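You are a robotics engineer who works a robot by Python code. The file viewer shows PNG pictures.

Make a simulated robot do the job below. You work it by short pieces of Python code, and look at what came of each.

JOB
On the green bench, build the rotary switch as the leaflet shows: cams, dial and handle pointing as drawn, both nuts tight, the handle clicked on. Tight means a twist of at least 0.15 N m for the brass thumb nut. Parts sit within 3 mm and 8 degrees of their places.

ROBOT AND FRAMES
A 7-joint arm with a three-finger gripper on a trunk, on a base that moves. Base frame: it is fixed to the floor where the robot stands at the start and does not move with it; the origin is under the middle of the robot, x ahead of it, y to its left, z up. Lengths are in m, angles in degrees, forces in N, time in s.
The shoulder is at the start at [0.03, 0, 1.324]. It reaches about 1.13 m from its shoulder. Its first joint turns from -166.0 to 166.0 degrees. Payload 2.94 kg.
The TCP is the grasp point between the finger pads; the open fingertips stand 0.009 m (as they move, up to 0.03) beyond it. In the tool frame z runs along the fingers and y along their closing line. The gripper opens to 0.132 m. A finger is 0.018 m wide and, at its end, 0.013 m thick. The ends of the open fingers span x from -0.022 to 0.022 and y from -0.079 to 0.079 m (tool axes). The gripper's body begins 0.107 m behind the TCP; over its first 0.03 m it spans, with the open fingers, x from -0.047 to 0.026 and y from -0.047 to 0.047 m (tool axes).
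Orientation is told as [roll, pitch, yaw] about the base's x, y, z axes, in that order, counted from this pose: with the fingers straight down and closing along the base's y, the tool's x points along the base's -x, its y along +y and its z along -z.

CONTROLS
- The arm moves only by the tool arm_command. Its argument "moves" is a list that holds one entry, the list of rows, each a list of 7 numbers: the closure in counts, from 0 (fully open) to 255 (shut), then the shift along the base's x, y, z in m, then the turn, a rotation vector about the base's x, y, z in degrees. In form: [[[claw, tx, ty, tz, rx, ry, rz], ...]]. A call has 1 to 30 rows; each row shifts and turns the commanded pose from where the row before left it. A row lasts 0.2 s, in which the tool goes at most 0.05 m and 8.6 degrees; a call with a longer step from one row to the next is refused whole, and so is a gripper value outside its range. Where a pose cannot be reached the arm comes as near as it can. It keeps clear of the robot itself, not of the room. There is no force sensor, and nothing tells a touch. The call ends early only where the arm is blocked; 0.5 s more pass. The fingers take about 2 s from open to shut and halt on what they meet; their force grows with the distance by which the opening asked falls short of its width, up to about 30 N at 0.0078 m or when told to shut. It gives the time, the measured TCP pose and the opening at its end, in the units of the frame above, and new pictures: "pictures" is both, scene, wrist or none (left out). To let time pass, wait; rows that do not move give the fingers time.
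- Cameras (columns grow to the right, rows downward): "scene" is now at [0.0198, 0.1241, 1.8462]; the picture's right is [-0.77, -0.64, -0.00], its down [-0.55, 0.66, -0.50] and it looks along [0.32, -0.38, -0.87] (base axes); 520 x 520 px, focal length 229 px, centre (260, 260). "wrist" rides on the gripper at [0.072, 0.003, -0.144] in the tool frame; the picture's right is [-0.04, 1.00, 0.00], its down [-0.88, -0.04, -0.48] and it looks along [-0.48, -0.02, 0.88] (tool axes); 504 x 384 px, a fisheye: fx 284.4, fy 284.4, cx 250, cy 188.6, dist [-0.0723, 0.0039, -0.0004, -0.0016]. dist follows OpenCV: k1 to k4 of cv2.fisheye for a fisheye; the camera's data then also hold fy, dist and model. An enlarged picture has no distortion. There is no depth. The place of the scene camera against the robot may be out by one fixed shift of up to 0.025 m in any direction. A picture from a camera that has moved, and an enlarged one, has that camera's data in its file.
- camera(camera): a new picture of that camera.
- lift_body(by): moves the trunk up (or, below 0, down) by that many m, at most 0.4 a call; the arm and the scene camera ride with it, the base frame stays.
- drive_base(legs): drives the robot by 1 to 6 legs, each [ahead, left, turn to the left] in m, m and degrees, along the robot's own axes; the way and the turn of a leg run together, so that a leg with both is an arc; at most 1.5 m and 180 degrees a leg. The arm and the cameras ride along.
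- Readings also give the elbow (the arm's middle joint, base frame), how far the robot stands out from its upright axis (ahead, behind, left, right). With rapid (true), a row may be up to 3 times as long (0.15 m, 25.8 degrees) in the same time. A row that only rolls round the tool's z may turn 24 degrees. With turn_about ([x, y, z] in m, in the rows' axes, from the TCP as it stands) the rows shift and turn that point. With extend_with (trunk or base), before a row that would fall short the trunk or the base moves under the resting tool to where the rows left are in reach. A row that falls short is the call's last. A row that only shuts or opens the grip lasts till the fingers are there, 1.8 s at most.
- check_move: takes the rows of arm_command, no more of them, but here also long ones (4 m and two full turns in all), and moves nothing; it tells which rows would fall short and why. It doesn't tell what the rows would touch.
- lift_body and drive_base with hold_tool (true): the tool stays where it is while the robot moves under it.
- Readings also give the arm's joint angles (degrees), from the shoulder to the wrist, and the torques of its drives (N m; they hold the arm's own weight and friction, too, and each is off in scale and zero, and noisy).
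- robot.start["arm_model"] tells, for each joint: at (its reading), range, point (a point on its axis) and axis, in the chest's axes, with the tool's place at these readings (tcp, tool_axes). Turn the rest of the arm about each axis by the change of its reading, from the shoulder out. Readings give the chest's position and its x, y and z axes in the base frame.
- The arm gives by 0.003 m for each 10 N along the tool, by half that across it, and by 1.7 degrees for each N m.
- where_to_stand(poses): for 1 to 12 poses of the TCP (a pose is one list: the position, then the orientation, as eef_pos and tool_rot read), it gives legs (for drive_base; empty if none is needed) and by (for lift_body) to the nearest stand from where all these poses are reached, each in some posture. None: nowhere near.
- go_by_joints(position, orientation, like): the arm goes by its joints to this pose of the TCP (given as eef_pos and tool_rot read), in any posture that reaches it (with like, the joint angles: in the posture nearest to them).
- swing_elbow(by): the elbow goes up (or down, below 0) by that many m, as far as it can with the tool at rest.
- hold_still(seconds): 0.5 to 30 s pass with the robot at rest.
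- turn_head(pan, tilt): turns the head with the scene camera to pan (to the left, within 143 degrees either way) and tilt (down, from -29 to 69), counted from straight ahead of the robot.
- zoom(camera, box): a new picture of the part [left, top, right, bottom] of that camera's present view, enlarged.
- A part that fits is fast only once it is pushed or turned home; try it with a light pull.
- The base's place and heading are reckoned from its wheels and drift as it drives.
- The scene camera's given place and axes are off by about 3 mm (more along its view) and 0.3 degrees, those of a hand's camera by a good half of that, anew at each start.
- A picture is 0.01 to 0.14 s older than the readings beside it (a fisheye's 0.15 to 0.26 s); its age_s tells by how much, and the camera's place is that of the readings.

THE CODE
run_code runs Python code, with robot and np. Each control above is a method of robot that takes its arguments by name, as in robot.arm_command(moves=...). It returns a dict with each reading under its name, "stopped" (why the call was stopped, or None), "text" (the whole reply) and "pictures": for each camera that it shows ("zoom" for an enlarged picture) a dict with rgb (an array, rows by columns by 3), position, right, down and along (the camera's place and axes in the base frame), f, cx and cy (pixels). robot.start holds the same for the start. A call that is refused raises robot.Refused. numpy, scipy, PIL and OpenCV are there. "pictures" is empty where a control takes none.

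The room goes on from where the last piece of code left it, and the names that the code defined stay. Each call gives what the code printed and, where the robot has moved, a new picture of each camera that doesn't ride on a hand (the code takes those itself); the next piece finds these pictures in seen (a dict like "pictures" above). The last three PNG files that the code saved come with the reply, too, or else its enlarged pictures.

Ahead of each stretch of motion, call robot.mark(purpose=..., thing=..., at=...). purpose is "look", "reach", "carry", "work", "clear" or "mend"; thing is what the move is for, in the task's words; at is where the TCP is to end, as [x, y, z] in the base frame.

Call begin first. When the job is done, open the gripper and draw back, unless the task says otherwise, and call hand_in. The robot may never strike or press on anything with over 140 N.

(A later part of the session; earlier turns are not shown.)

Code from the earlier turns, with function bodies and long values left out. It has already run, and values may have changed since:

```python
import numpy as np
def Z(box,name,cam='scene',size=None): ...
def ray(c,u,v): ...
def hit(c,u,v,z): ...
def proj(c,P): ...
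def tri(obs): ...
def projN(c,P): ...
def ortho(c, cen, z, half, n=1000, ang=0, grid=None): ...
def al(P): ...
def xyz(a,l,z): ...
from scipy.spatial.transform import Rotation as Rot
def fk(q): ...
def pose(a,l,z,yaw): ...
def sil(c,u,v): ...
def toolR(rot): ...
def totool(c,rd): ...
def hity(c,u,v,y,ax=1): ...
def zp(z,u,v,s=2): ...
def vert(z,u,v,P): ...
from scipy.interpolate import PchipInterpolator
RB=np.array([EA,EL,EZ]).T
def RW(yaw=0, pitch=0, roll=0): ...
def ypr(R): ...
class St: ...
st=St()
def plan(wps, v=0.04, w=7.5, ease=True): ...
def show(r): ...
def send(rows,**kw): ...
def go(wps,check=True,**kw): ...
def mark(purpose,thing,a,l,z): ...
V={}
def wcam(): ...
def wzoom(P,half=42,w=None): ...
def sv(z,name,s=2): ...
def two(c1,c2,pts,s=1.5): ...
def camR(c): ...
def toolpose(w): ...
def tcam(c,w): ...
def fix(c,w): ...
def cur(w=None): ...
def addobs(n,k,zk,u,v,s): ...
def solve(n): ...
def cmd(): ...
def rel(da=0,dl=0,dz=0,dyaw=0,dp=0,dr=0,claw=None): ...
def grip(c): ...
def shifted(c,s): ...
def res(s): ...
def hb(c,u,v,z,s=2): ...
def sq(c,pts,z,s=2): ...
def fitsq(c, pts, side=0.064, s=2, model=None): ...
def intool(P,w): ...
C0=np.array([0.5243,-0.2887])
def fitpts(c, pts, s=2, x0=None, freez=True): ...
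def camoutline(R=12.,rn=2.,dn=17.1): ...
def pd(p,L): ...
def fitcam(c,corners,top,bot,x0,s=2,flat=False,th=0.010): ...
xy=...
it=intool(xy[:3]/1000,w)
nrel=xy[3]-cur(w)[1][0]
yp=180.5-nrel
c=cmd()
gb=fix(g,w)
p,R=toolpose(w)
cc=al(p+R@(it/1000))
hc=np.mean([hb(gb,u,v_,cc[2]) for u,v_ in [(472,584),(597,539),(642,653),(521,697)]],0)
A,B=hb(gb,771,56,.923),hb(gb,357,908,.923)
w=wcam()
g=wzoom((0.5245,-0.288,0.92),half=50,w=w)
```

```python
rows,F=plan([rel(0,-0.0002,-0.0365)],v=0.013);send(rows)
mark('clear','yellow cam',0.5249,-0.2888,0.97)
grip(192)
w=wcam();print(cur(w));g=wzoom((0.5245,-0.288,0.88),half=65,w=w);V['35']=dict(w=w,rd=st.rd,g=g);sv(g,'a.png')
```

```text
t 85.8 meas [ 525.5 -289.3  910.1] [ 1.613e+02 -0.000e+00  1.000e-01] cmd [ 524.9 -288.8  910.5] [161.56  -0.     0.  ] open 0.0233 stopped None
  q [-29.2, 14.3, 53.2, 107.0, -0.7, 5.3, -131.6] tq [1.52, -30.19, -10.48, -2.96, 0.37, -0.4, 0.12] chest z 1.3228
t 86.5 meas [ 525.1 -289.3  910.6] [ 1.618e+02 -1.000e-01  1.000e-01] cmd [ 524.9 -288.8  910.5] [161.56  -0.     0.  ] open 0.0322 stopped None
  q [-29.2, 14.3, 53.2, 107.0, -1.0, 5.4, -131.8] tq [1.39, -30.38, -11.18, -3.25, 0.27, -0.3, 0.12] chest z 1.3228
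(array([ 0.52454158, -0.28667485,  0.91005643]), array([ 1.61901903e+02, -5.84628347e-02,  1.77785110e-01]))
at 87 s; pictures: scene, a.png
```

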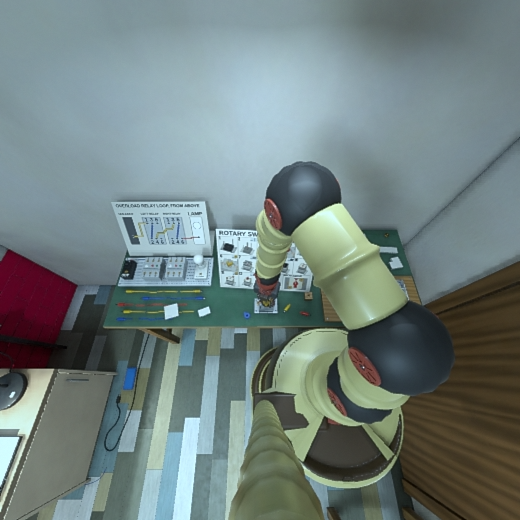

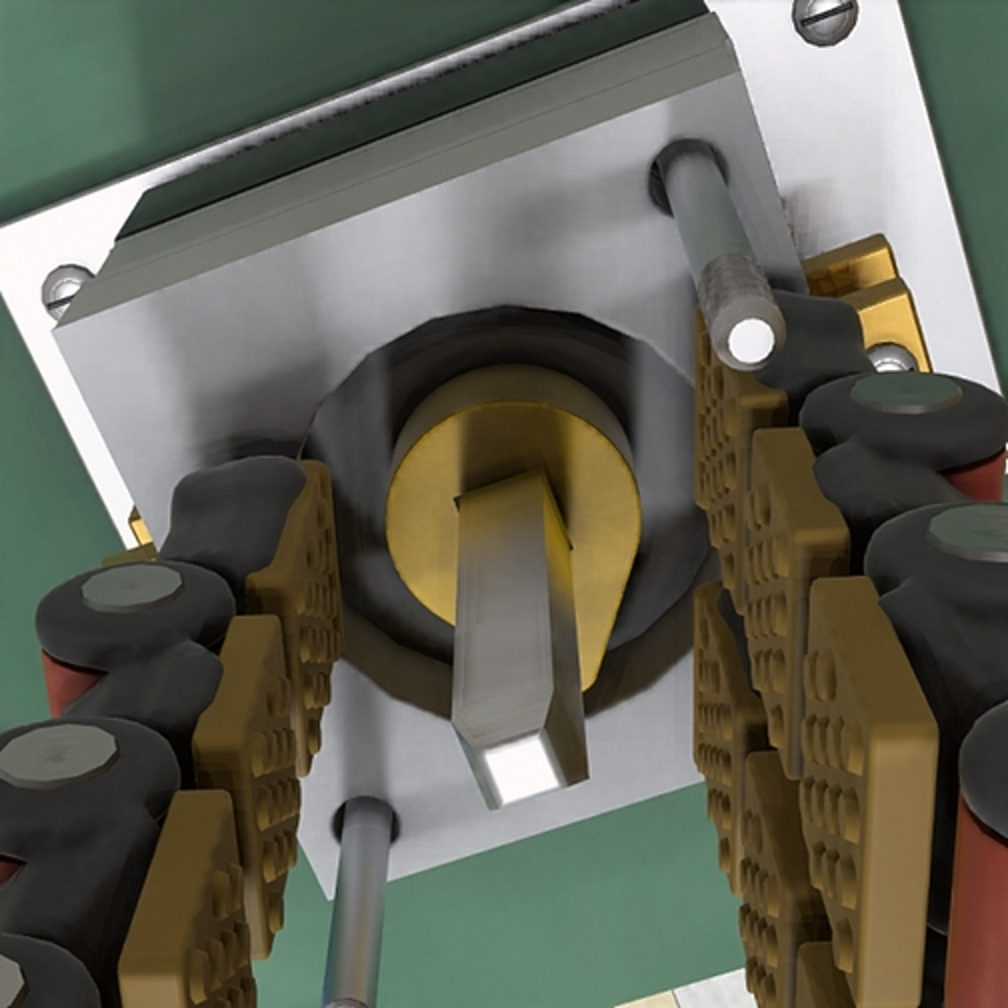

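```python
fitcam(fix(g,w),[(454,499),(542,468),(573,548)],[(386,520),(641,520),(513,400),(430,435),(600,435),(420,600),(620,620)],[(513,364),(460,376),(570,376)],[524,-288,877,180,0,0],flat=True)
fitsq(fix(V['25']['w3'],V['25']['w']),[(417,235),(623,305),(421,505),(231,446)],s=1.5)
c=cmd()
mark('reach','contact wafer',0.877,-0.157,0.855)
wps=[(c[0],c[1],0.965,c[3],0,0,192),(0.55,-0.275,1.08,142,0,0,160),(0.67,-0.225,1.165,115,0,0,125),(0.81,-0.175,1.165,90,0,0,100),(0.862,-0.158,1.08,83,0,0,100),(0.870,-0.157,0.92,83,0,0,100)]
go(wps,v=0.043);print(st.chk,st.rd['stands out'])
w=wcam();print(cur(w));g=wzoom((0.878,-0.157,0.839),half=70,w=w);V['36']=dict(w=w,rd=st.rd,g=g);sv(g,'a.png');sv(w,'b.png')
```

```text
cam [ 5.2294e+02 -2.8617e+02  8.7616e+02  1.8122e+02  2.0000e-02  1.0000e-02] rms 0.88
square [ 879.18 -154.4   838.8 ] ang -7.26 res px 0.91
t 90.9 meas [ 870.3 -156.2  918.6] [83.2 -0.  -0.1] cmd [ 870. -157.  920.] [83. -0.  0.] open 0.0807 stopped None
  q [-25.0, 53.6, 24.6, 57.9, -0.1, 43.4, -58.2] tq [1.12, -54.35, -16.75, -14.66, 0.08, -0.32, 0.09] chest z 1.3217
every row is in reach [0.757, 0.286, 0.37, 0.27]
(array([ 0.87099617, -0.15554345,  0.91968209]), array([ 8.31746562e+01, -1.28559593e-01, -4.43908749e-02]))
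at 91 s; pictures: scene, a.png, b.png
```

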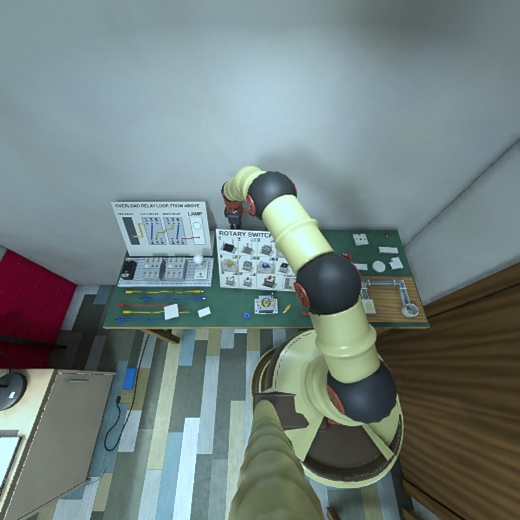

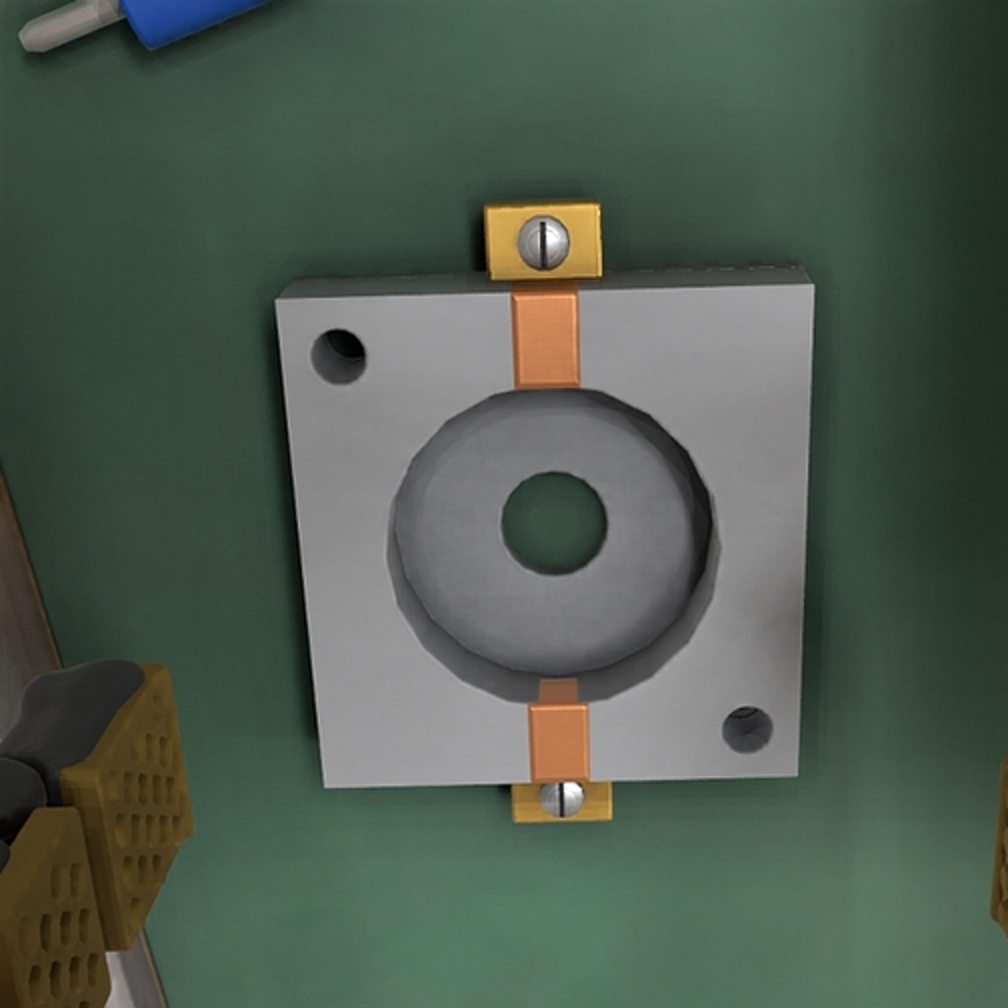

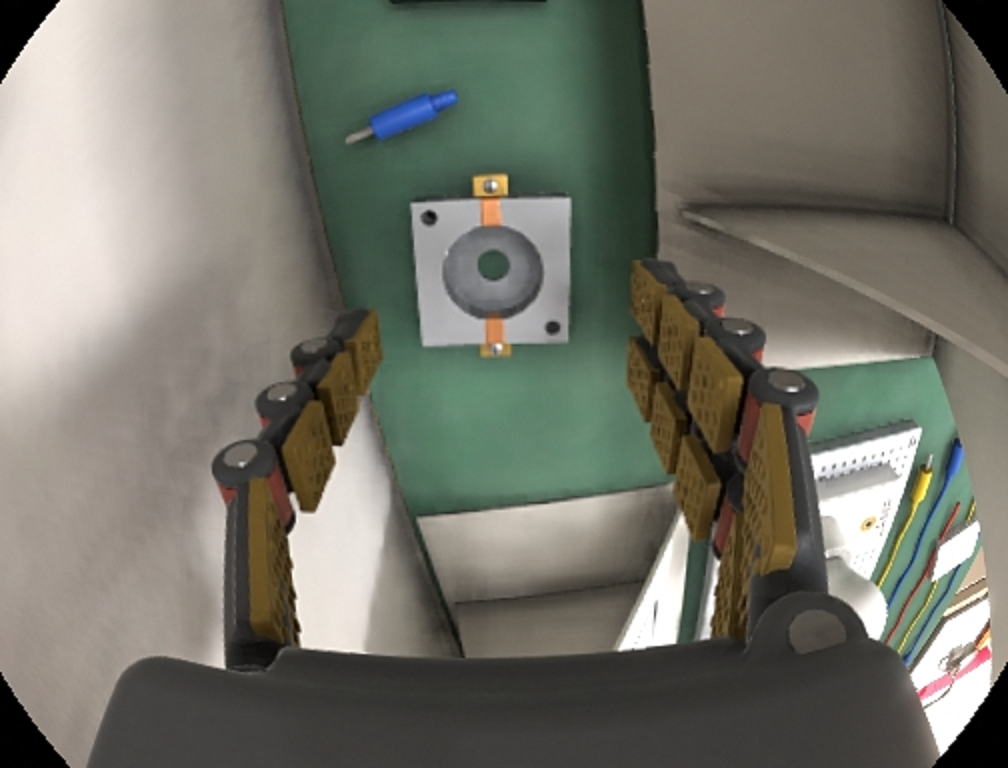

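```python
x=fitsq(fix(g,w),[(275,299),(814,283),(797,776),(324,788)]);print(intool(x,w))
ang=(np.degrees(x[3])+45)%90-45
rows,F=plan([(x[0]-0.0012,x[1]-0.0003,0.885,90+ang,0,0,104),(x[0]-0.0008,x[1]-0.0003,0.8552,90+ang,0,0,108)],v=0.02);send(rows+[[160,0,0,0,0,0,0]]);st.yaw=F[-1][3]
w=wcam();print(cur(w),st.rd['stands out']);g=wzoom((x[0],x[1],0.838),half=85,w=w);V['37']=dict(w=w,rd=st.rd,g=g);sv(g,'a.png')
```

```text
square [ 875.61 -155.47  839.75] ang -7.72 res px 0.38
[-0.7999362  -4.50726379 79.9335222 ]
t 93.4 meas [ 874.8 -155.1  854. ] [82.3 -0.   0.1] cmd [ 874.8 -155.8  855.2] [82.28 -0.    0.  ] open 0.0636 stopped None
  q [-24.9, 61.3, 24.0, 52.7, 0.1, 41.6, -57.6] tq [2.38, -55.74, -16.27, -13.26, 0.14, -0.32, 0.14] chest z 1.3228
(array([ 0.87741764, -0.15551499,  0.85452157]), array([ 8.22593299e+01, -1.09734096e-02,  9.52217959e-02])) [0.763, 0.286, 0.37, 0.27]
at 93 s; pictures: scene, a.png
```

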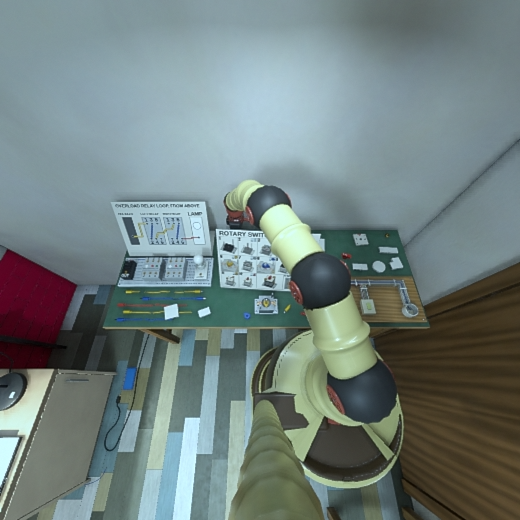

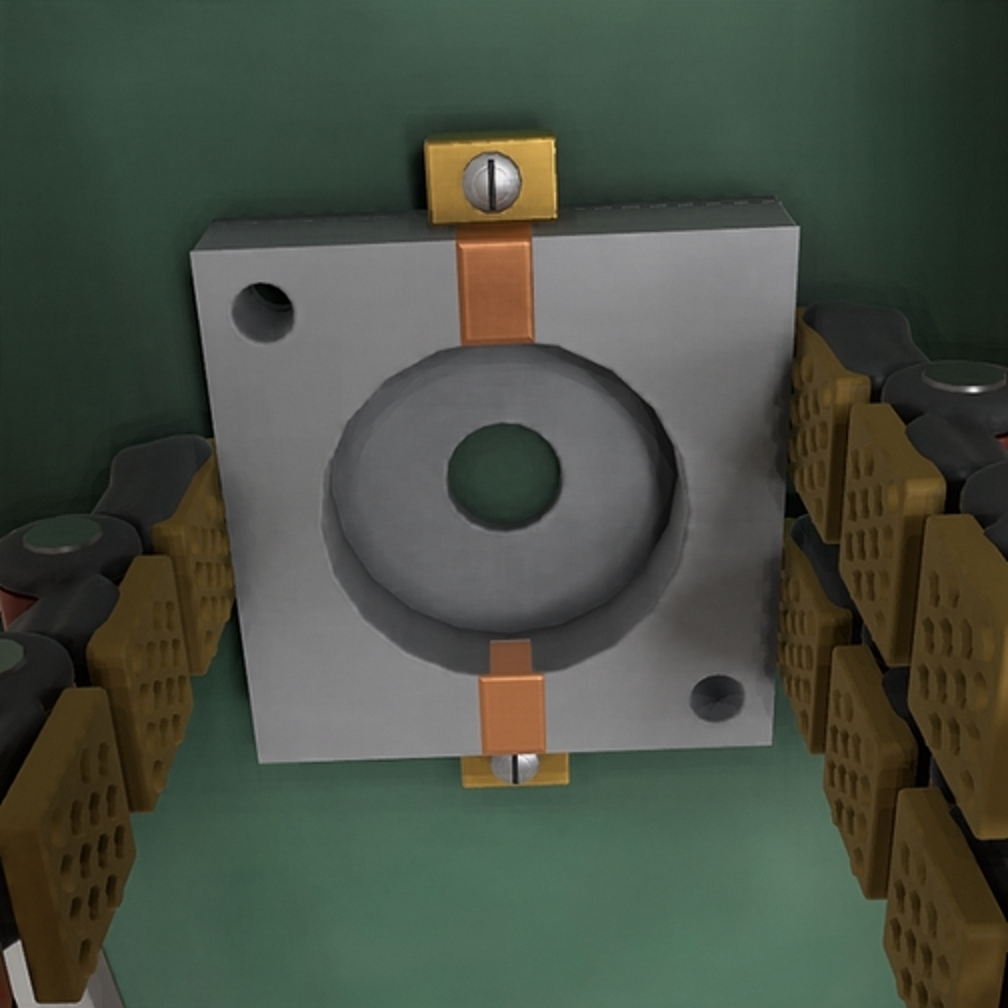

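```python
def plan(wps,v=0.04,w=7.5,tail=(.4,),head=(.6,)):
    q0=np.r_[al(st.p),ypr(st.R),st.claw]
    q0[3]+=360*np.round((getattr(st,'yaw',q0[3])-q0[3])/360)
    Q=np.array([q0]+[np.array(x,float) for x in wps])
    d=[max(np.linalg.norm(Q[i+1,:3]-Q[i,:3])/v,np.linalg.norm(Q[i+1,3:6]-Q[i,3:6])/w,1e-3) for i in range(len(Q)-1)]
    s=np.r_[0,np.cumsum(d)];f=PchipInterpolator(s,Q)
    ss=np.linspace(0,s[-1],2000);F=f(ss)
    c=np.r_[0,np.cumsum(np.maximum(np.linalg.norm(np.diff(F[:,:3],axis=0),axis=1)/v,np.linalg.norm(np.diff(F[:,3:6],axis=0),axis=1)/w)+1e-9)]
    if c[-1]>1.5: wt=np.r_[head,np.ones(max(0,int(np.ceil(c[-1]-sum(head)-sum(tail)-1e-4)))),tail]
    else: wt=np.ones(max(1,int(np.ceil(c[-1]-1e-4))))
    cs=np.cumsum(wt)/wt.sum()*c[-1]
    F=f(np.interp(cs,c,ss));F[-1]=Q[-1]
    rows=[];p=st.p.copy();R=st.R.copy()
    for q in F:
        p1=RB@q[:3];R1=RW(*q[3:6])
        rows.append([int(round(q[6]))]+[float(x) for x in p1-p]+[float(x) for x in Rot.from_matrix(R1@R.T).as_rotvec(degrees=True)])
        p,R=p1,R1
    return rows,F
SLOW=(.6,.3,.12,.04)
CC=np.array([0.5233,-0.2886])
def aim(it,yaw,target=None):
    t=CC if target is None else np.array(target);return t-al(RW(yaw)@np.array([it[0],it[1],0])/1000)[:2]
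x=fitsq(fix(g,w),[(190,253),(799,226),(772,744),(259,764)]);it=intool(x,w);arel=(np.degrees(x[3])-cur(w)[1][0]+45)%90-45;print(it,arel)
yp=89.9-arel;ta,tl=aim(it,yp);print(ta,tl,yp)
mark('carry','contact wafer',ta,tl,0.909)
c=cmd()
wps=[(c[0]-0.003,c[1],0.92,c[3],0,0,160),(0.862,-0.158,1.07,83,0,0,160),(0.81,-0.175,1.165,84,0,0,160),(0.67,-0.225,1.165,86,0,0,160),(0.55,-0.275,1.08,89,0,0,160),(ta,tl,1.0,yp,0,0,160),(ta,tl,0.959,yp,0,0,160)]
go(wps,v=0.045,tail=SLOW);print(st.chk)
w=wcam();print(cur(w));h=wzoom((C0[0],C0[1]-0.02,0.905),half=60,w=w);V['38']=dict(w=w,rd=st.rd,h=h);sv(h,'b.png')
```

```text
square [ 877.44 -156.22  838.9 ] ang -7.74 res px 0.35
[ 0.69262995 -0.14032723 15.61792916] 0.005106773559646172
0.5231609436053235 -0.2879071137890488 89.89489322644036
t 98.0 meas [ 523.2 -287.5  956.9] [89.8 -0.1 -0. ] cmd [ 523.2 -287.9  959. ] [89.89 -0.    0.  ] open 0.0636 stopped None
  q [-29.3, 7.7, 50.8, 111.1, -0.5, 10.1, -60.0] tq [1.45, -27.87, -11.42, -4.55, 0.12, -0.21, 0.12] chest z 1.3227
every row is in reach
(array([ 0.52433616, -0.28781809,  0.95627513]), array([ 8.95701332e+01, -1.35725658e-01, -7.43177592e-02]))
at 98 s; pictures: scene, b.png
```

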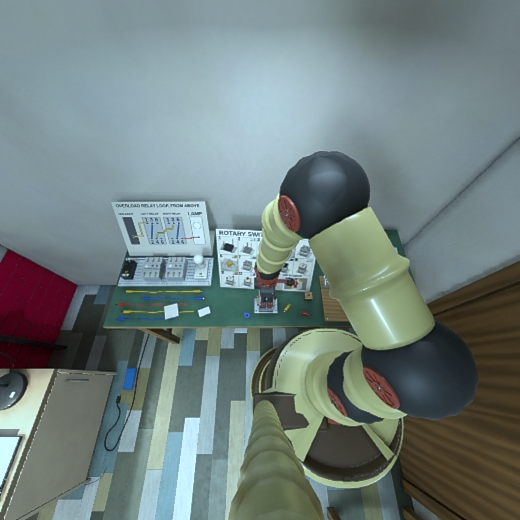

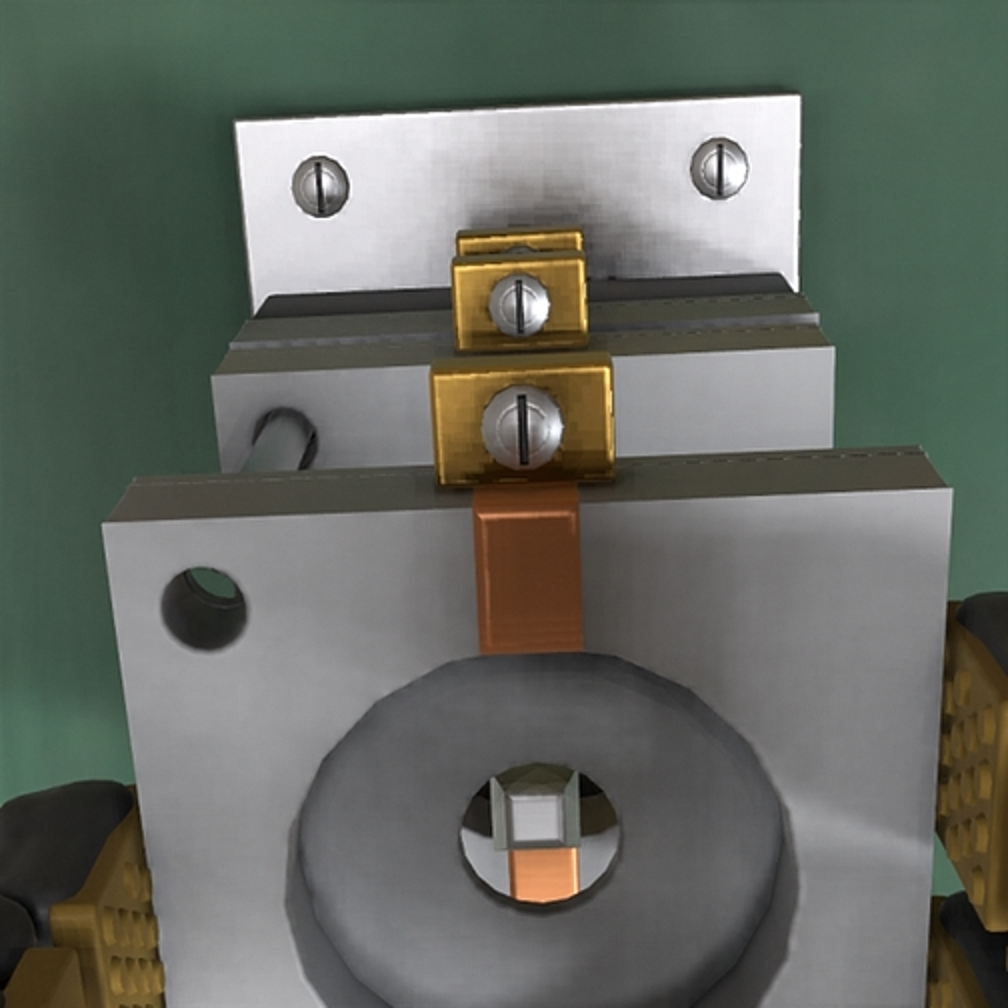

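```python
hh=fix(h,w);p,R=toolpose(w)
Wc=al(p+R@(it/1000));print('wafer',Wc*1000, hb(hh,102,523,Wc[2]),hb(hh,953,488,Wc[2]))
b=fitpts(hh,[(233,122,(34,-52,-20)),(801,94,(-34,-52,-20))],freez=False)
print('w2',hb(hh,211,376,.878),hb(hh,835,346,.878),'spindle',hb(hh,536,820,.9235),'rod',hb(hh,284,440,.878)-[25,-25,0])
d=b[:2]-Wc[:2];print(d*1000)
```

```text
wafer [ 524.49126972 -288.54889662  940.65908459] [ 556.2 -320.9  940.7] [ 492.1 -320.3  940.7]
base [ 524.73 -287.59  845.5 ] ang -0.3 res [-1.1  0.1  1.1  0.  -0. ]
w2 [ 556.3 -320.1  878. ] [ 493.  -319.8  878. ] spindle [ 524.9 -288.4  923.5] rod [ 524.5 -288.4  878. ]
[0.23446812 0.95727032]
at 98 s; pictures: none, as the robot has not moved
```

```python
go([rel(0.0002,0.0004,-0.001,dyaw=0.2),rel(0.0002,0.0004,-0.012,dyaw=0.2)],v=0.004)
w=wcam();print(cur(w));h=wzoom((C0[0],C0[1],0.92),half=90,w=w);V['39']=dict(w=w,rd=st.rd,h=h);sv(h,'b.png')
```

```text
t 99.2 meas [ 523.  -288.2  945.4] [90.2 -0.  -0.1] cmd [ 523.4 -287.5  947. ] [90.09 -0.    0.  ] open 0.0636 stopped None
  q [-29.4, 9.2, 51.6, 110.0, -0.6, 9.0, -60.2] tq [1.44, -28.28, -11.73, -4.41, 0.08, -0.3, -0.01] chest z 1.3226
(array([ 0.52345492, -0.28800346,  0.94522547]), array([ 9.02558263e+01, -1.71093109e-01, -1.41887842e-04]))
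at 99 s; pictures: scene, b.png
```

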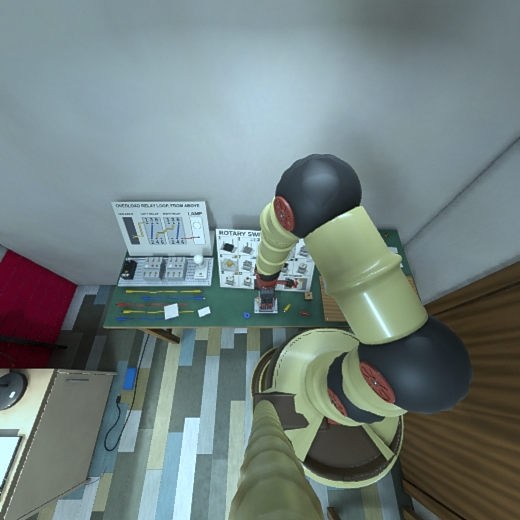

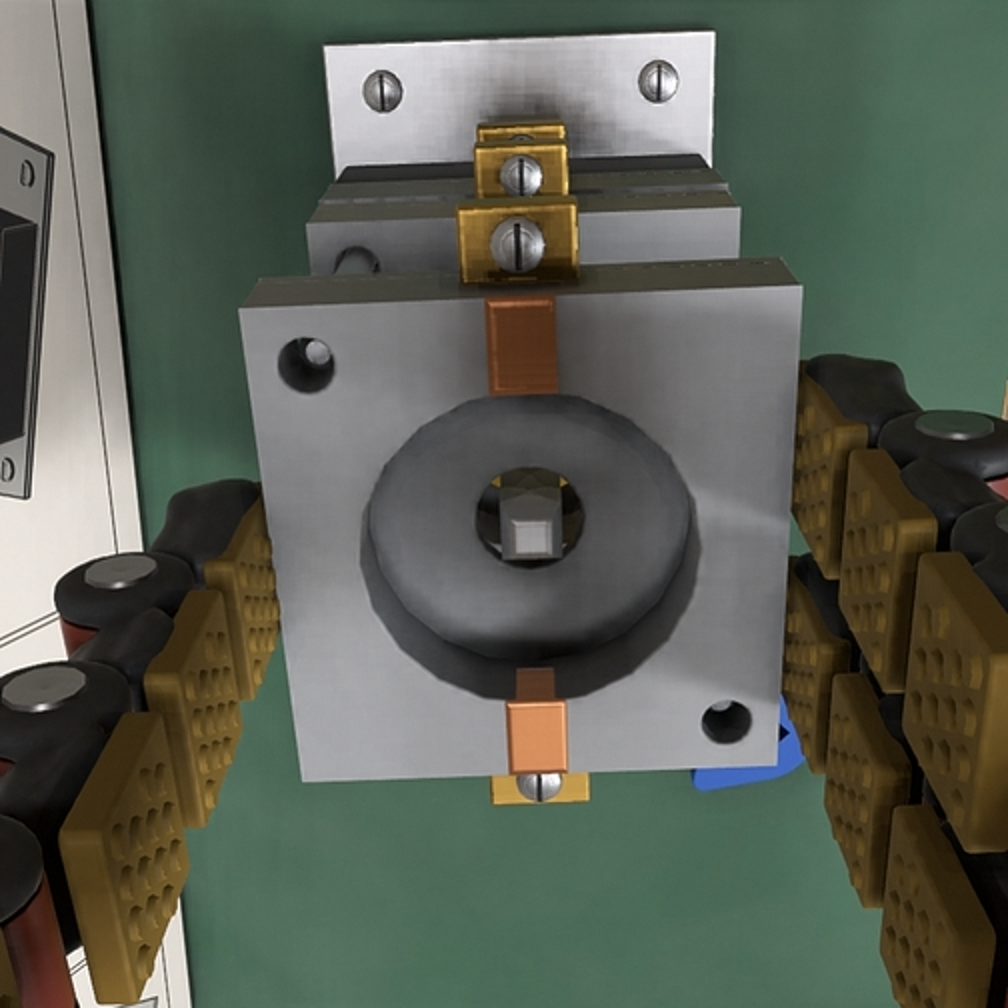

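```python
go([rel(-0.0002,0,-0.0372)],v=0.013)
w=wcam();print(cur(w));h=wzoom((C0[0],C0[1],0.89),half=90,w=w);V['40']=dict(w=w,rd=st.rd,h=h);sv(h,'b.png')
```

```text
t 100.3 meas [ 523.9 -289.   908.9] [90.1 -0.1 -0.1] cmd [ 523.2 -287.5  909.8] [90.09 -0.    0.  ] open 0.0636 stopped None
  q [-29.4, 13.9, 54.0, 106.6, -1.0, 5.4, -59.8] tq [0.78, -30.76, -11.71, -3.93, 0.34, -0.34, 0.0] chest z 1.3226
(array([ 0.52398025, -0.28730904,  0.90739571]), array([ 9.01037408e+01, -1.16060651e-01, -1.27857018e-02]))
at 100 s; pictures: scene, b.png
```

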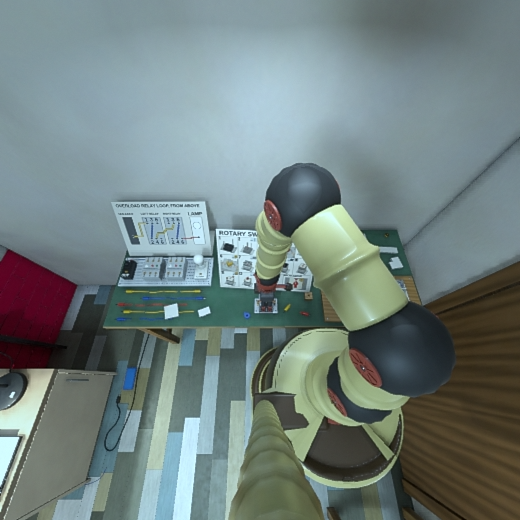

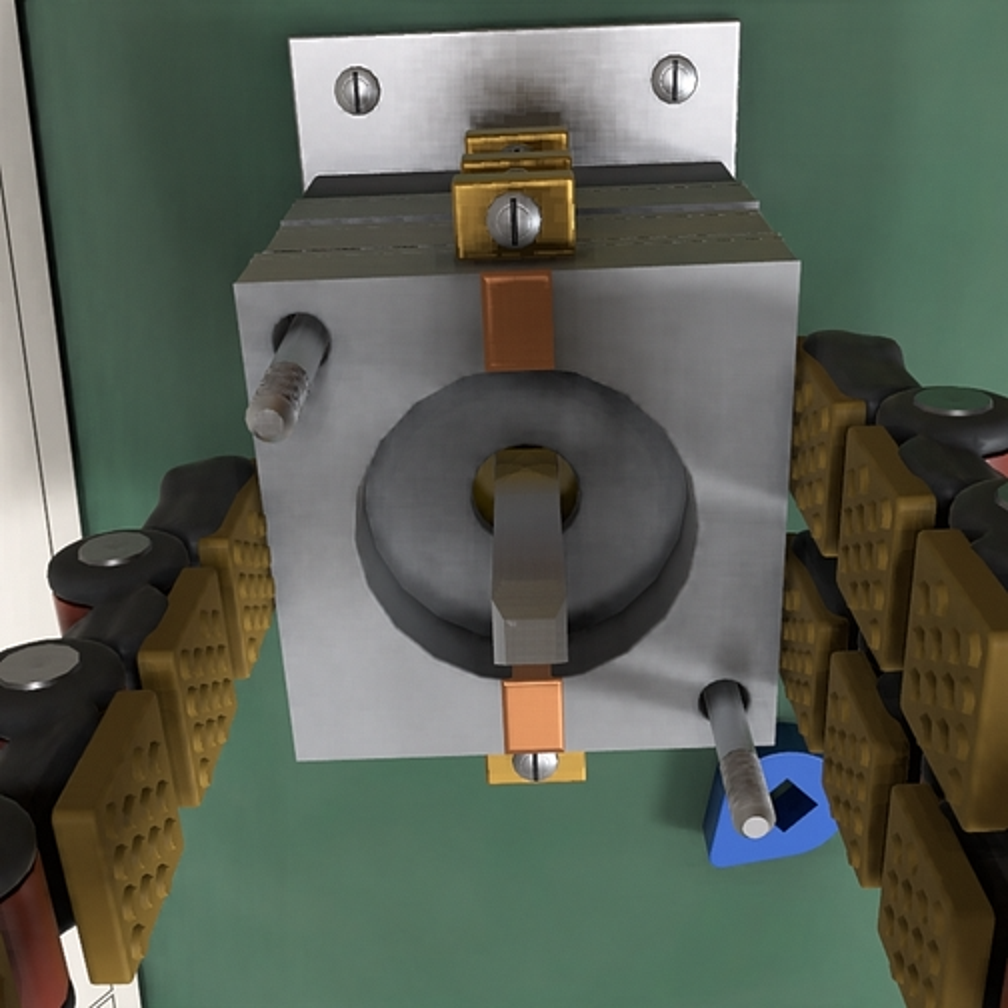

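```python
mark('clear','contact wafer',C0[0],C0[1],0.97)
grip(108)
w=wcam();h=wzoom((C0[0],C0[1],0.89),half=90,w=w);V['41']=dict(w=w,rd=st.rd,h=h);sv(h,'c.png');print(cur(w))
c=cmd()
mark('reach','blue cam',0.4775,-0.2025,0.856)
go([(c[0],c[1],0.962,c[3],0,0,108),(0.507,-0.255,0.982,80,0,0,150),(0.479,-0.204,0.96,66,0,0,180),(0.4772,-0.2025,0.90,64,0,0,182)],v=0.035,tail=(.5,.15));print(st.chk)
w=wcam();print(cur(w));g=wzoom((0.4775,-0.2025,0.833),half=42,w=w);V['42']=dict(w=w,rd=st.rd,g=g);sv(g,'a.png');sv(w,'b.png')
```

```text
t 101.3 meas [ 523.7 -289.1  909.3] [90.2 -0.1 -0.1] cmd [ 523.2 -287.5  909.8] [90.09 -0.    0.  ] open 0.0761 stopped None
  q [-29.4, 13.9, 54.0, 106.6, -1.4, 5.4, -59.4] tq [1.97, -29.81, -10.75, -3.37, 0.33, -0.22, 0.05] chest z 1.3227
(array([ 0.52385217, -0.28733482,  0.90765677]), array([ 9.01168568e+01, -1.47346703e-01, -2.05486490e-02]))
t 103.6 meas [ 476.4 -201.6  899.4] [64.1 -0.3  0. ] cmd [ 477.2 -202.5  900. ] [64. -0.  0.] open 0.0382 stopped None
  q [-44.5, 16.3, 53.6, 103.9, -1.6, 6.1, -18.1] tq [2.01, -31.23, -11.77, -3.73, 0.15, -0.38, 0.08] chest z 1.3227
every row is in reach
(array([ 0.47734665, -0.20167859,  0.89860988]), array([64.03464866, -0.11317504, -0.16155094]))
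at 104 s; pictures: scene, c.png, a.png, b.png
```

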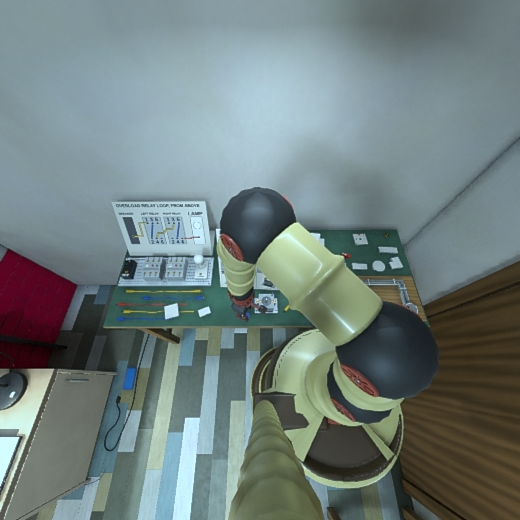

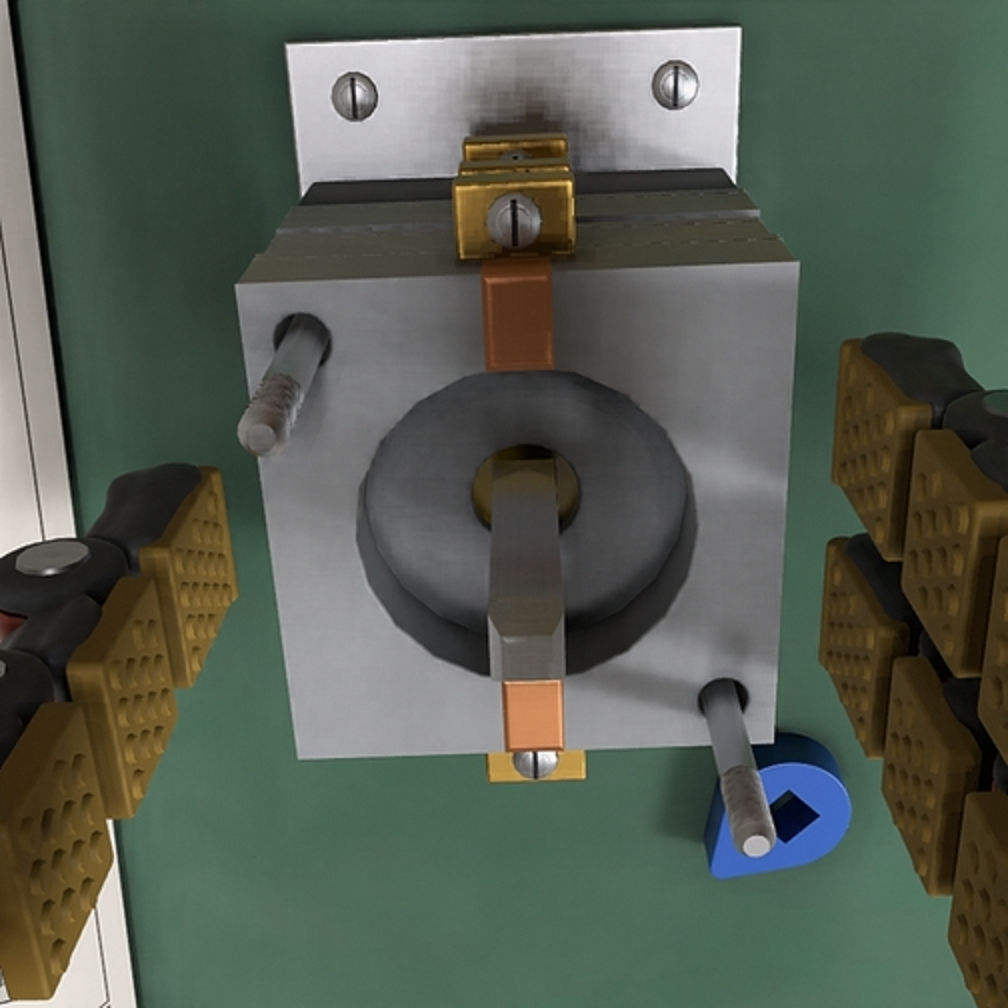

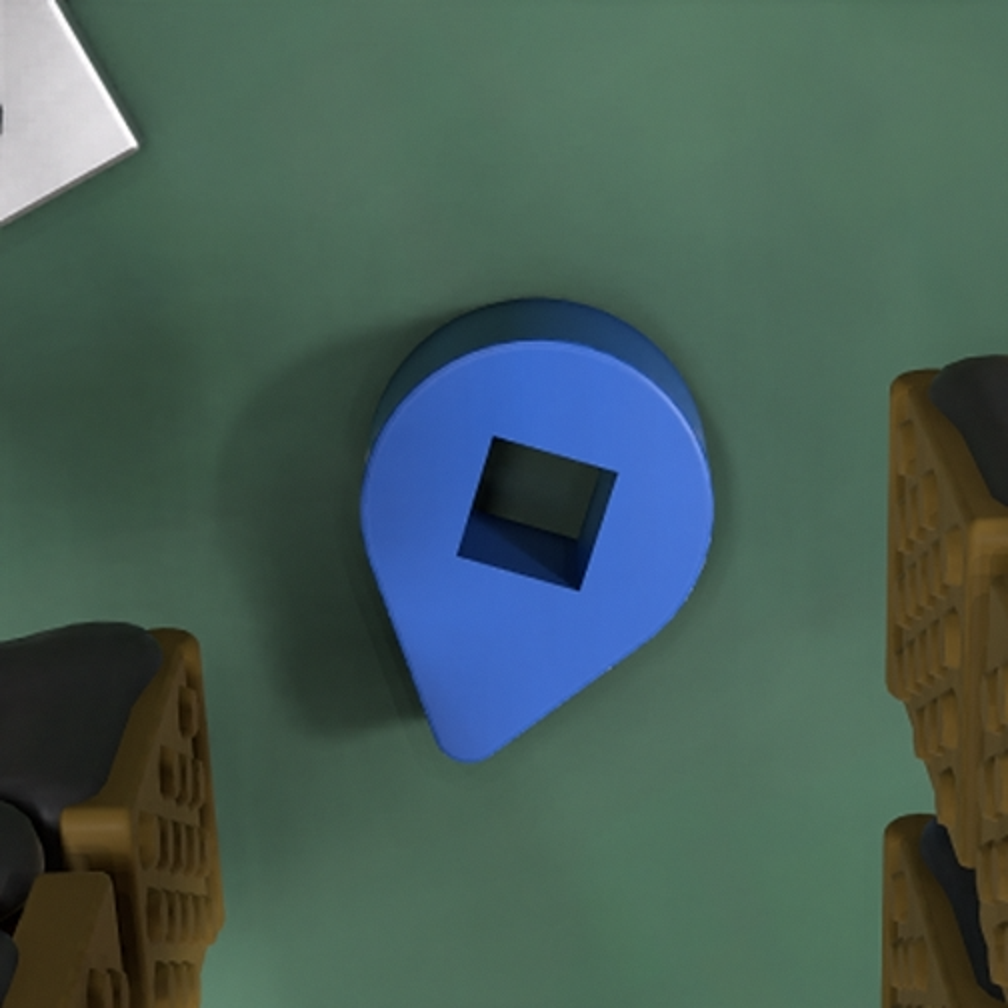

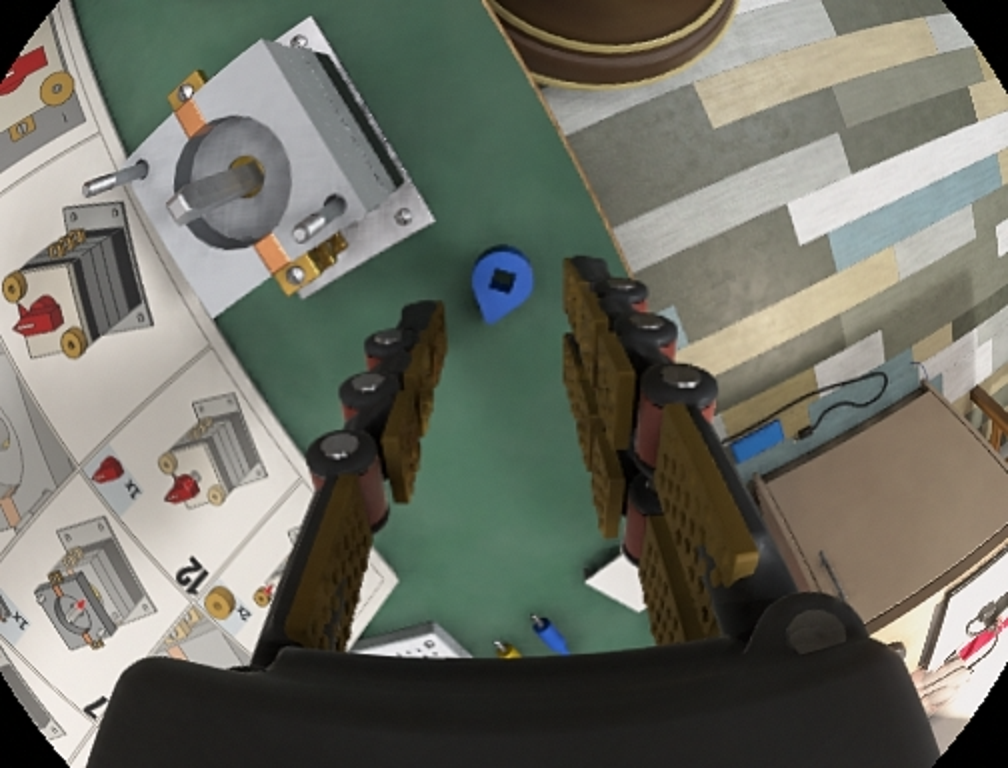

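```python
gb=fix(g,w)
xb=fitcam(gb,[(493,435),(619,473),(581,591),(456,554)],[(465,763),(360,505),(714,510),(537,340),(410,388),(662,390),(405,660),(580,690),(680,610)],[(537,297),(455,320),(620,320)],[477,-202,833,44,0,0],flat=True)
p,e=cur(w);print(intool(xb[:3]/1000,w))
d=xb[:2]/1000-p[:2]
yaw=xb[3]+20
rows,F=plan([(0.4772+d[0],-0.2025+d[1],0.8563,yaw,0,0,186)],v=0.018);send(rows+[[230,0,0,0,0,0,0]]);st.yaw=F[-1][3]
w=wcam();print(cur(w));g=wzoom((xb[0]/1000,xb[1]/1000,.833),half=45,w=w);V['43']=dict(w=w,rd=st.rd,g=g);sv(g,'a.png')
```

```text
cam [ 4.7747e+02 -2.0273e+02  8.3314e+02  4.4480e+01  1.0000e-02  0.0000e+00] rms 0.42
[ 0.76367508 -0.38953237 65.47227549]
t 105.7 meas [ 478.5 -203.9  855.2] [64.5 -0.2  0.2] cmd [ 477.3 -203.6  856.3] [64.48 -0.    0.  ] open 0.0232 stopped None
  q [-43.9, 22.0, 56.1, 99.1, 3.3, 2.7, -24.0] tq [2.25, -31.86, -10.96, -2.18, 0.19, -0.09, 0.1] chest z 1.3227
(array([ 0.47921779, -0.20533743,  0.85523928]), array([64.61361367, -0.15026282,  0.1988308 ]))
at 106 s; pictures: scene, a.png
```

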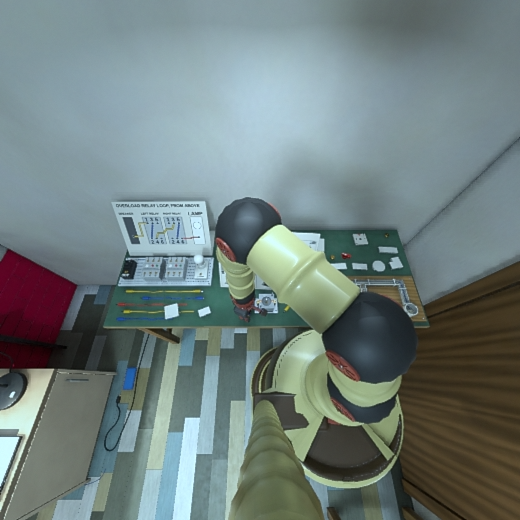

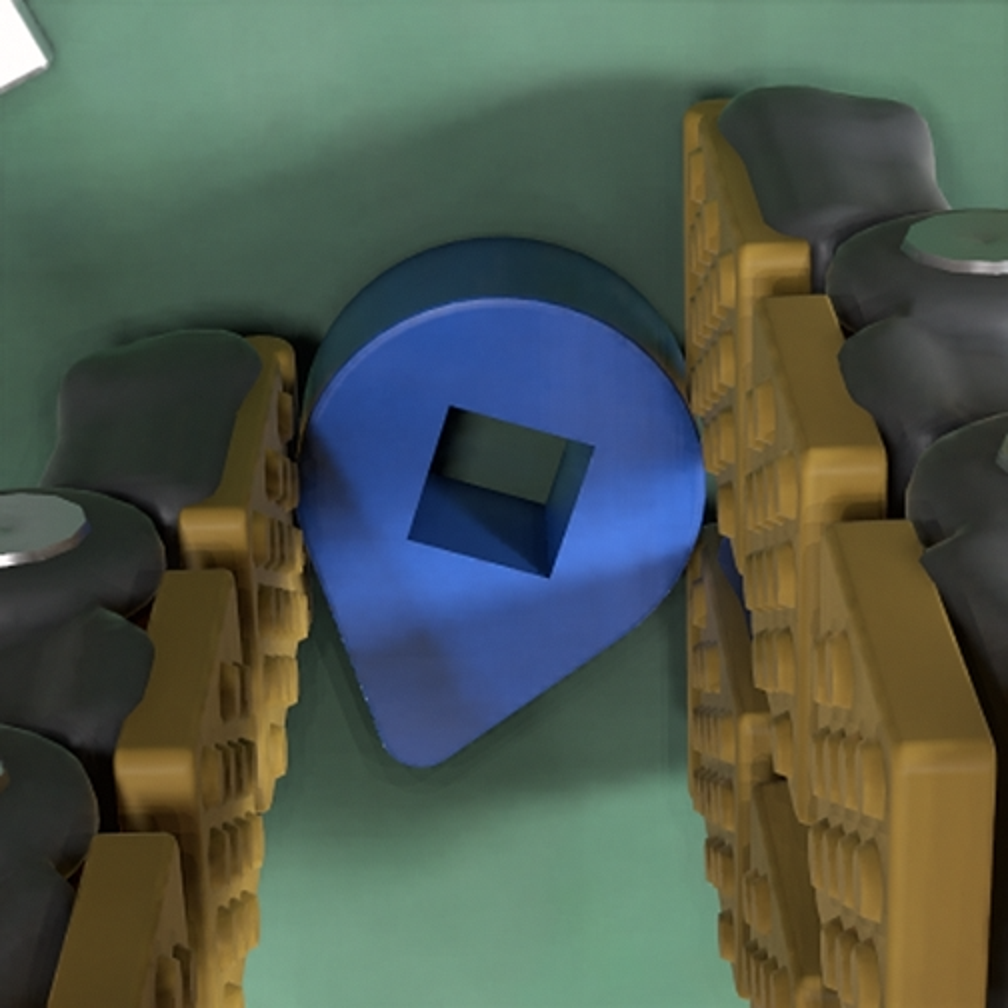

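```python
gb=fix(g,w)
xb=fitcam(gb,[(451,405),(595,447),(549,578),(407,538)],[(420,768),(300,488),(703,490),(502,297),(365,350),(640,352),(352,665),(550,693),(660,607)],[(502,236),(410,260),(600,262)],[479,-204,833,44,0,0],flat=True)
it=intool(xb[:3]/1000,w);nrel=xb[3]-cur(w)[1][0];print(it,nrel)
yp=-89.3-nrel;ta,tl=aim(it,yp);print(ta,tl,yp)
mark('carry','blue cam',ta,tl,0.926)
c=cmd()
go([(c[0],c[1],0.90,c[3]-10,0,0,230),(c[0]+.004,c[1]-.005,0.97,c[3]-55,0,0,230),(ta-0.006,tl+0.012,0.99,yp+25,0,0,230),(ta,tl,0.978,yp+4,0,0,230),(ta,tl,0.96,yp,0,0,230)],v=0.03,w=8.4,tail=SLOW);print(st.chk)
w=wcam();print(cur(w));g=wzoom((0.5235,-0.2885,0.925),half=50,w=w);V['44']=dict(w=w,rd=st.rd,g=g);sv(g,'a.png')
```

```text
cam [ 4.7892e+02 -2.0500e+02  8.3431e+02  4.5160e+01  3.0000e-02  0.0000e+00] rms 1.1
[-0.23495837  0.33842102 20.92571841] -19.455316293256537
0.5229013444824306 -0.2884960384412818 -69.84468370674347
t 110.2 meas [ 523.1 -290.2  959.9] [-69.5  -0.2  -0.2] cmd [ 522.9 -288.5  960. ] [-69.84  -0.     0.  ] open 0.0232 stopped None
  q [-28.9, 8.1, 49.9, 111.8, 1.5, 10.2, 96.8] tq [2.24, -27.73, -11.07, -4.88, 0.37, -0.28, -0.03] chest z 1.3231
every row is in reach
(array([ 0.52343457, -0.28988326,  0.960547  ]), array([-6.95494800e+01, -2.35700810e-01, -4.19194213e-02]))
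at 110 s; pictures: scene, a.png
```

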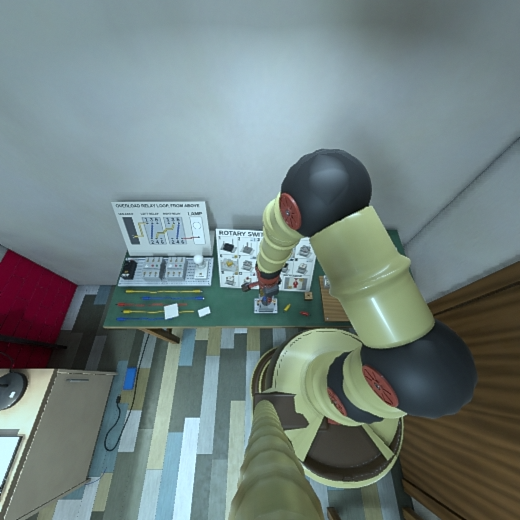

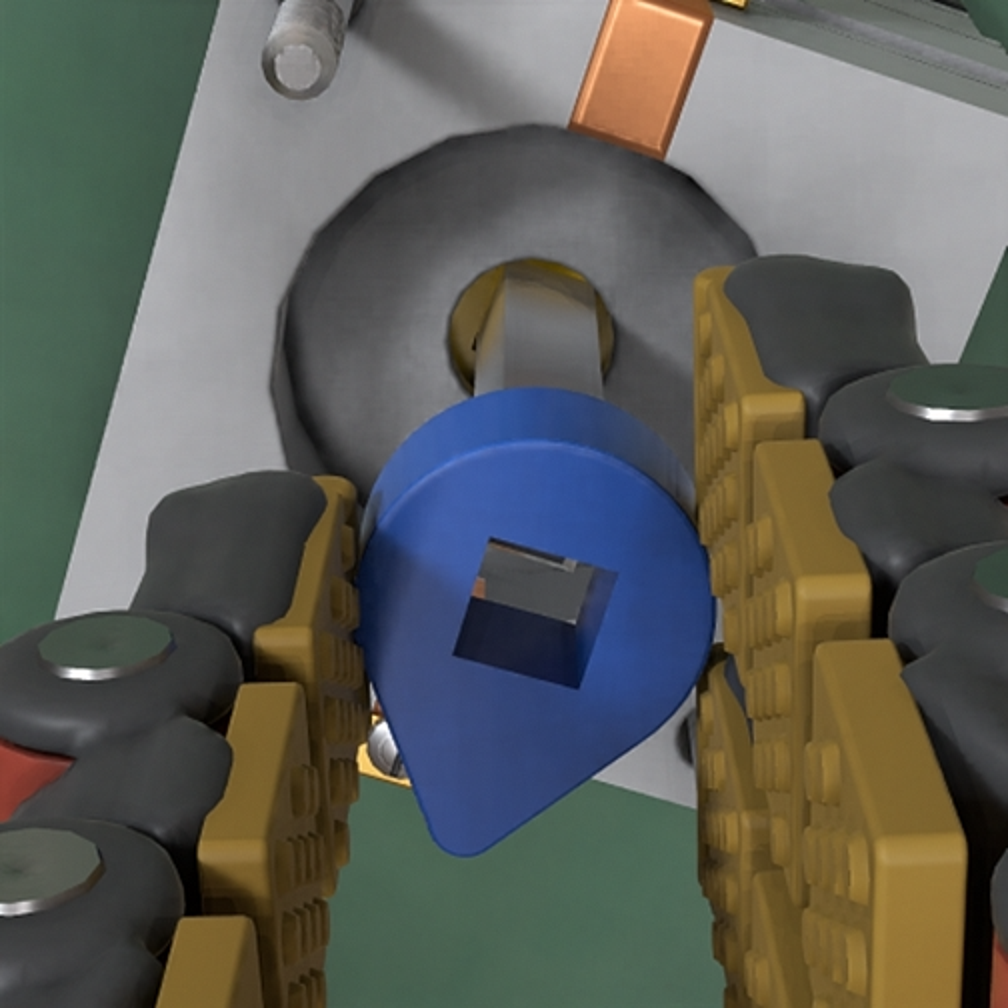

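```python
gb=fix(g,w);p,R=toolpose(w);cc=al(p+R@(it/1000));print(cc*1000)
hc=np.mean([hb(gb,u,v_,cc[2]) for u,v_ in [(490,536),(618,573),(579,690),(453,654)]],0);print('hole',hc)
rc=hb(gb,297,66,.923)-[-25,25,0];e1,e2=hb(gb,492,549,.9235),hb(gb,573,572,.9235);print('rod',rc,'far edge',e1,e2)
sc=(e1+e2)/2+[0,2.8,0];d=(sc-hc)[:2]/1000;print(sc,d*1000)
if np.abs(d).max()<0.0025:
    go([rel(d[0]*.9,d[1]*.9,-0.003),rel(d[0]*.9,d[1]*.9,-0.014)],v=0.004)
    w=wcam();print(cur(w));g=wzoom((0.5235,-0.2885,0.92),half=50,w=w);V['45']=dict(w=w,rd=st.rd,g=g);sv(g,'a.png')
```

```text
[ 523.7893303  -289.90985628  939.62025066]
hole [ 523.725 -289.875  939.6  ]
rod [ 523.9 -289.3  923. ] far edge [ 521.5 -292.6  923.5] [ 527.6 -292.5  923.5]
[ 524.55 -289.75  923.5 ] [0.825 0.125]
t 111.3 meas [ 525.8 -287.8  945.1] [-69.5  -0.2  -0.1] cmd [ 523.6 -288.4  946. ] [-69.84  -0.     0.  ] open 0.0232 stopped None
  q [-28.9, 9.9, 50.7, 110.4, 1.8, 8.9, 96.6] tq [0.33, -28.35, -11.16, -4.34, 0.24, -0.4, 0.2] chest z 1.323
(array([ 0.52532323, -0.28918204,  0.94465644]), array([-69.56809459,  -0.23181897,  -0.1068798 ]))
at 111 s; pictures: scene, a.png
```

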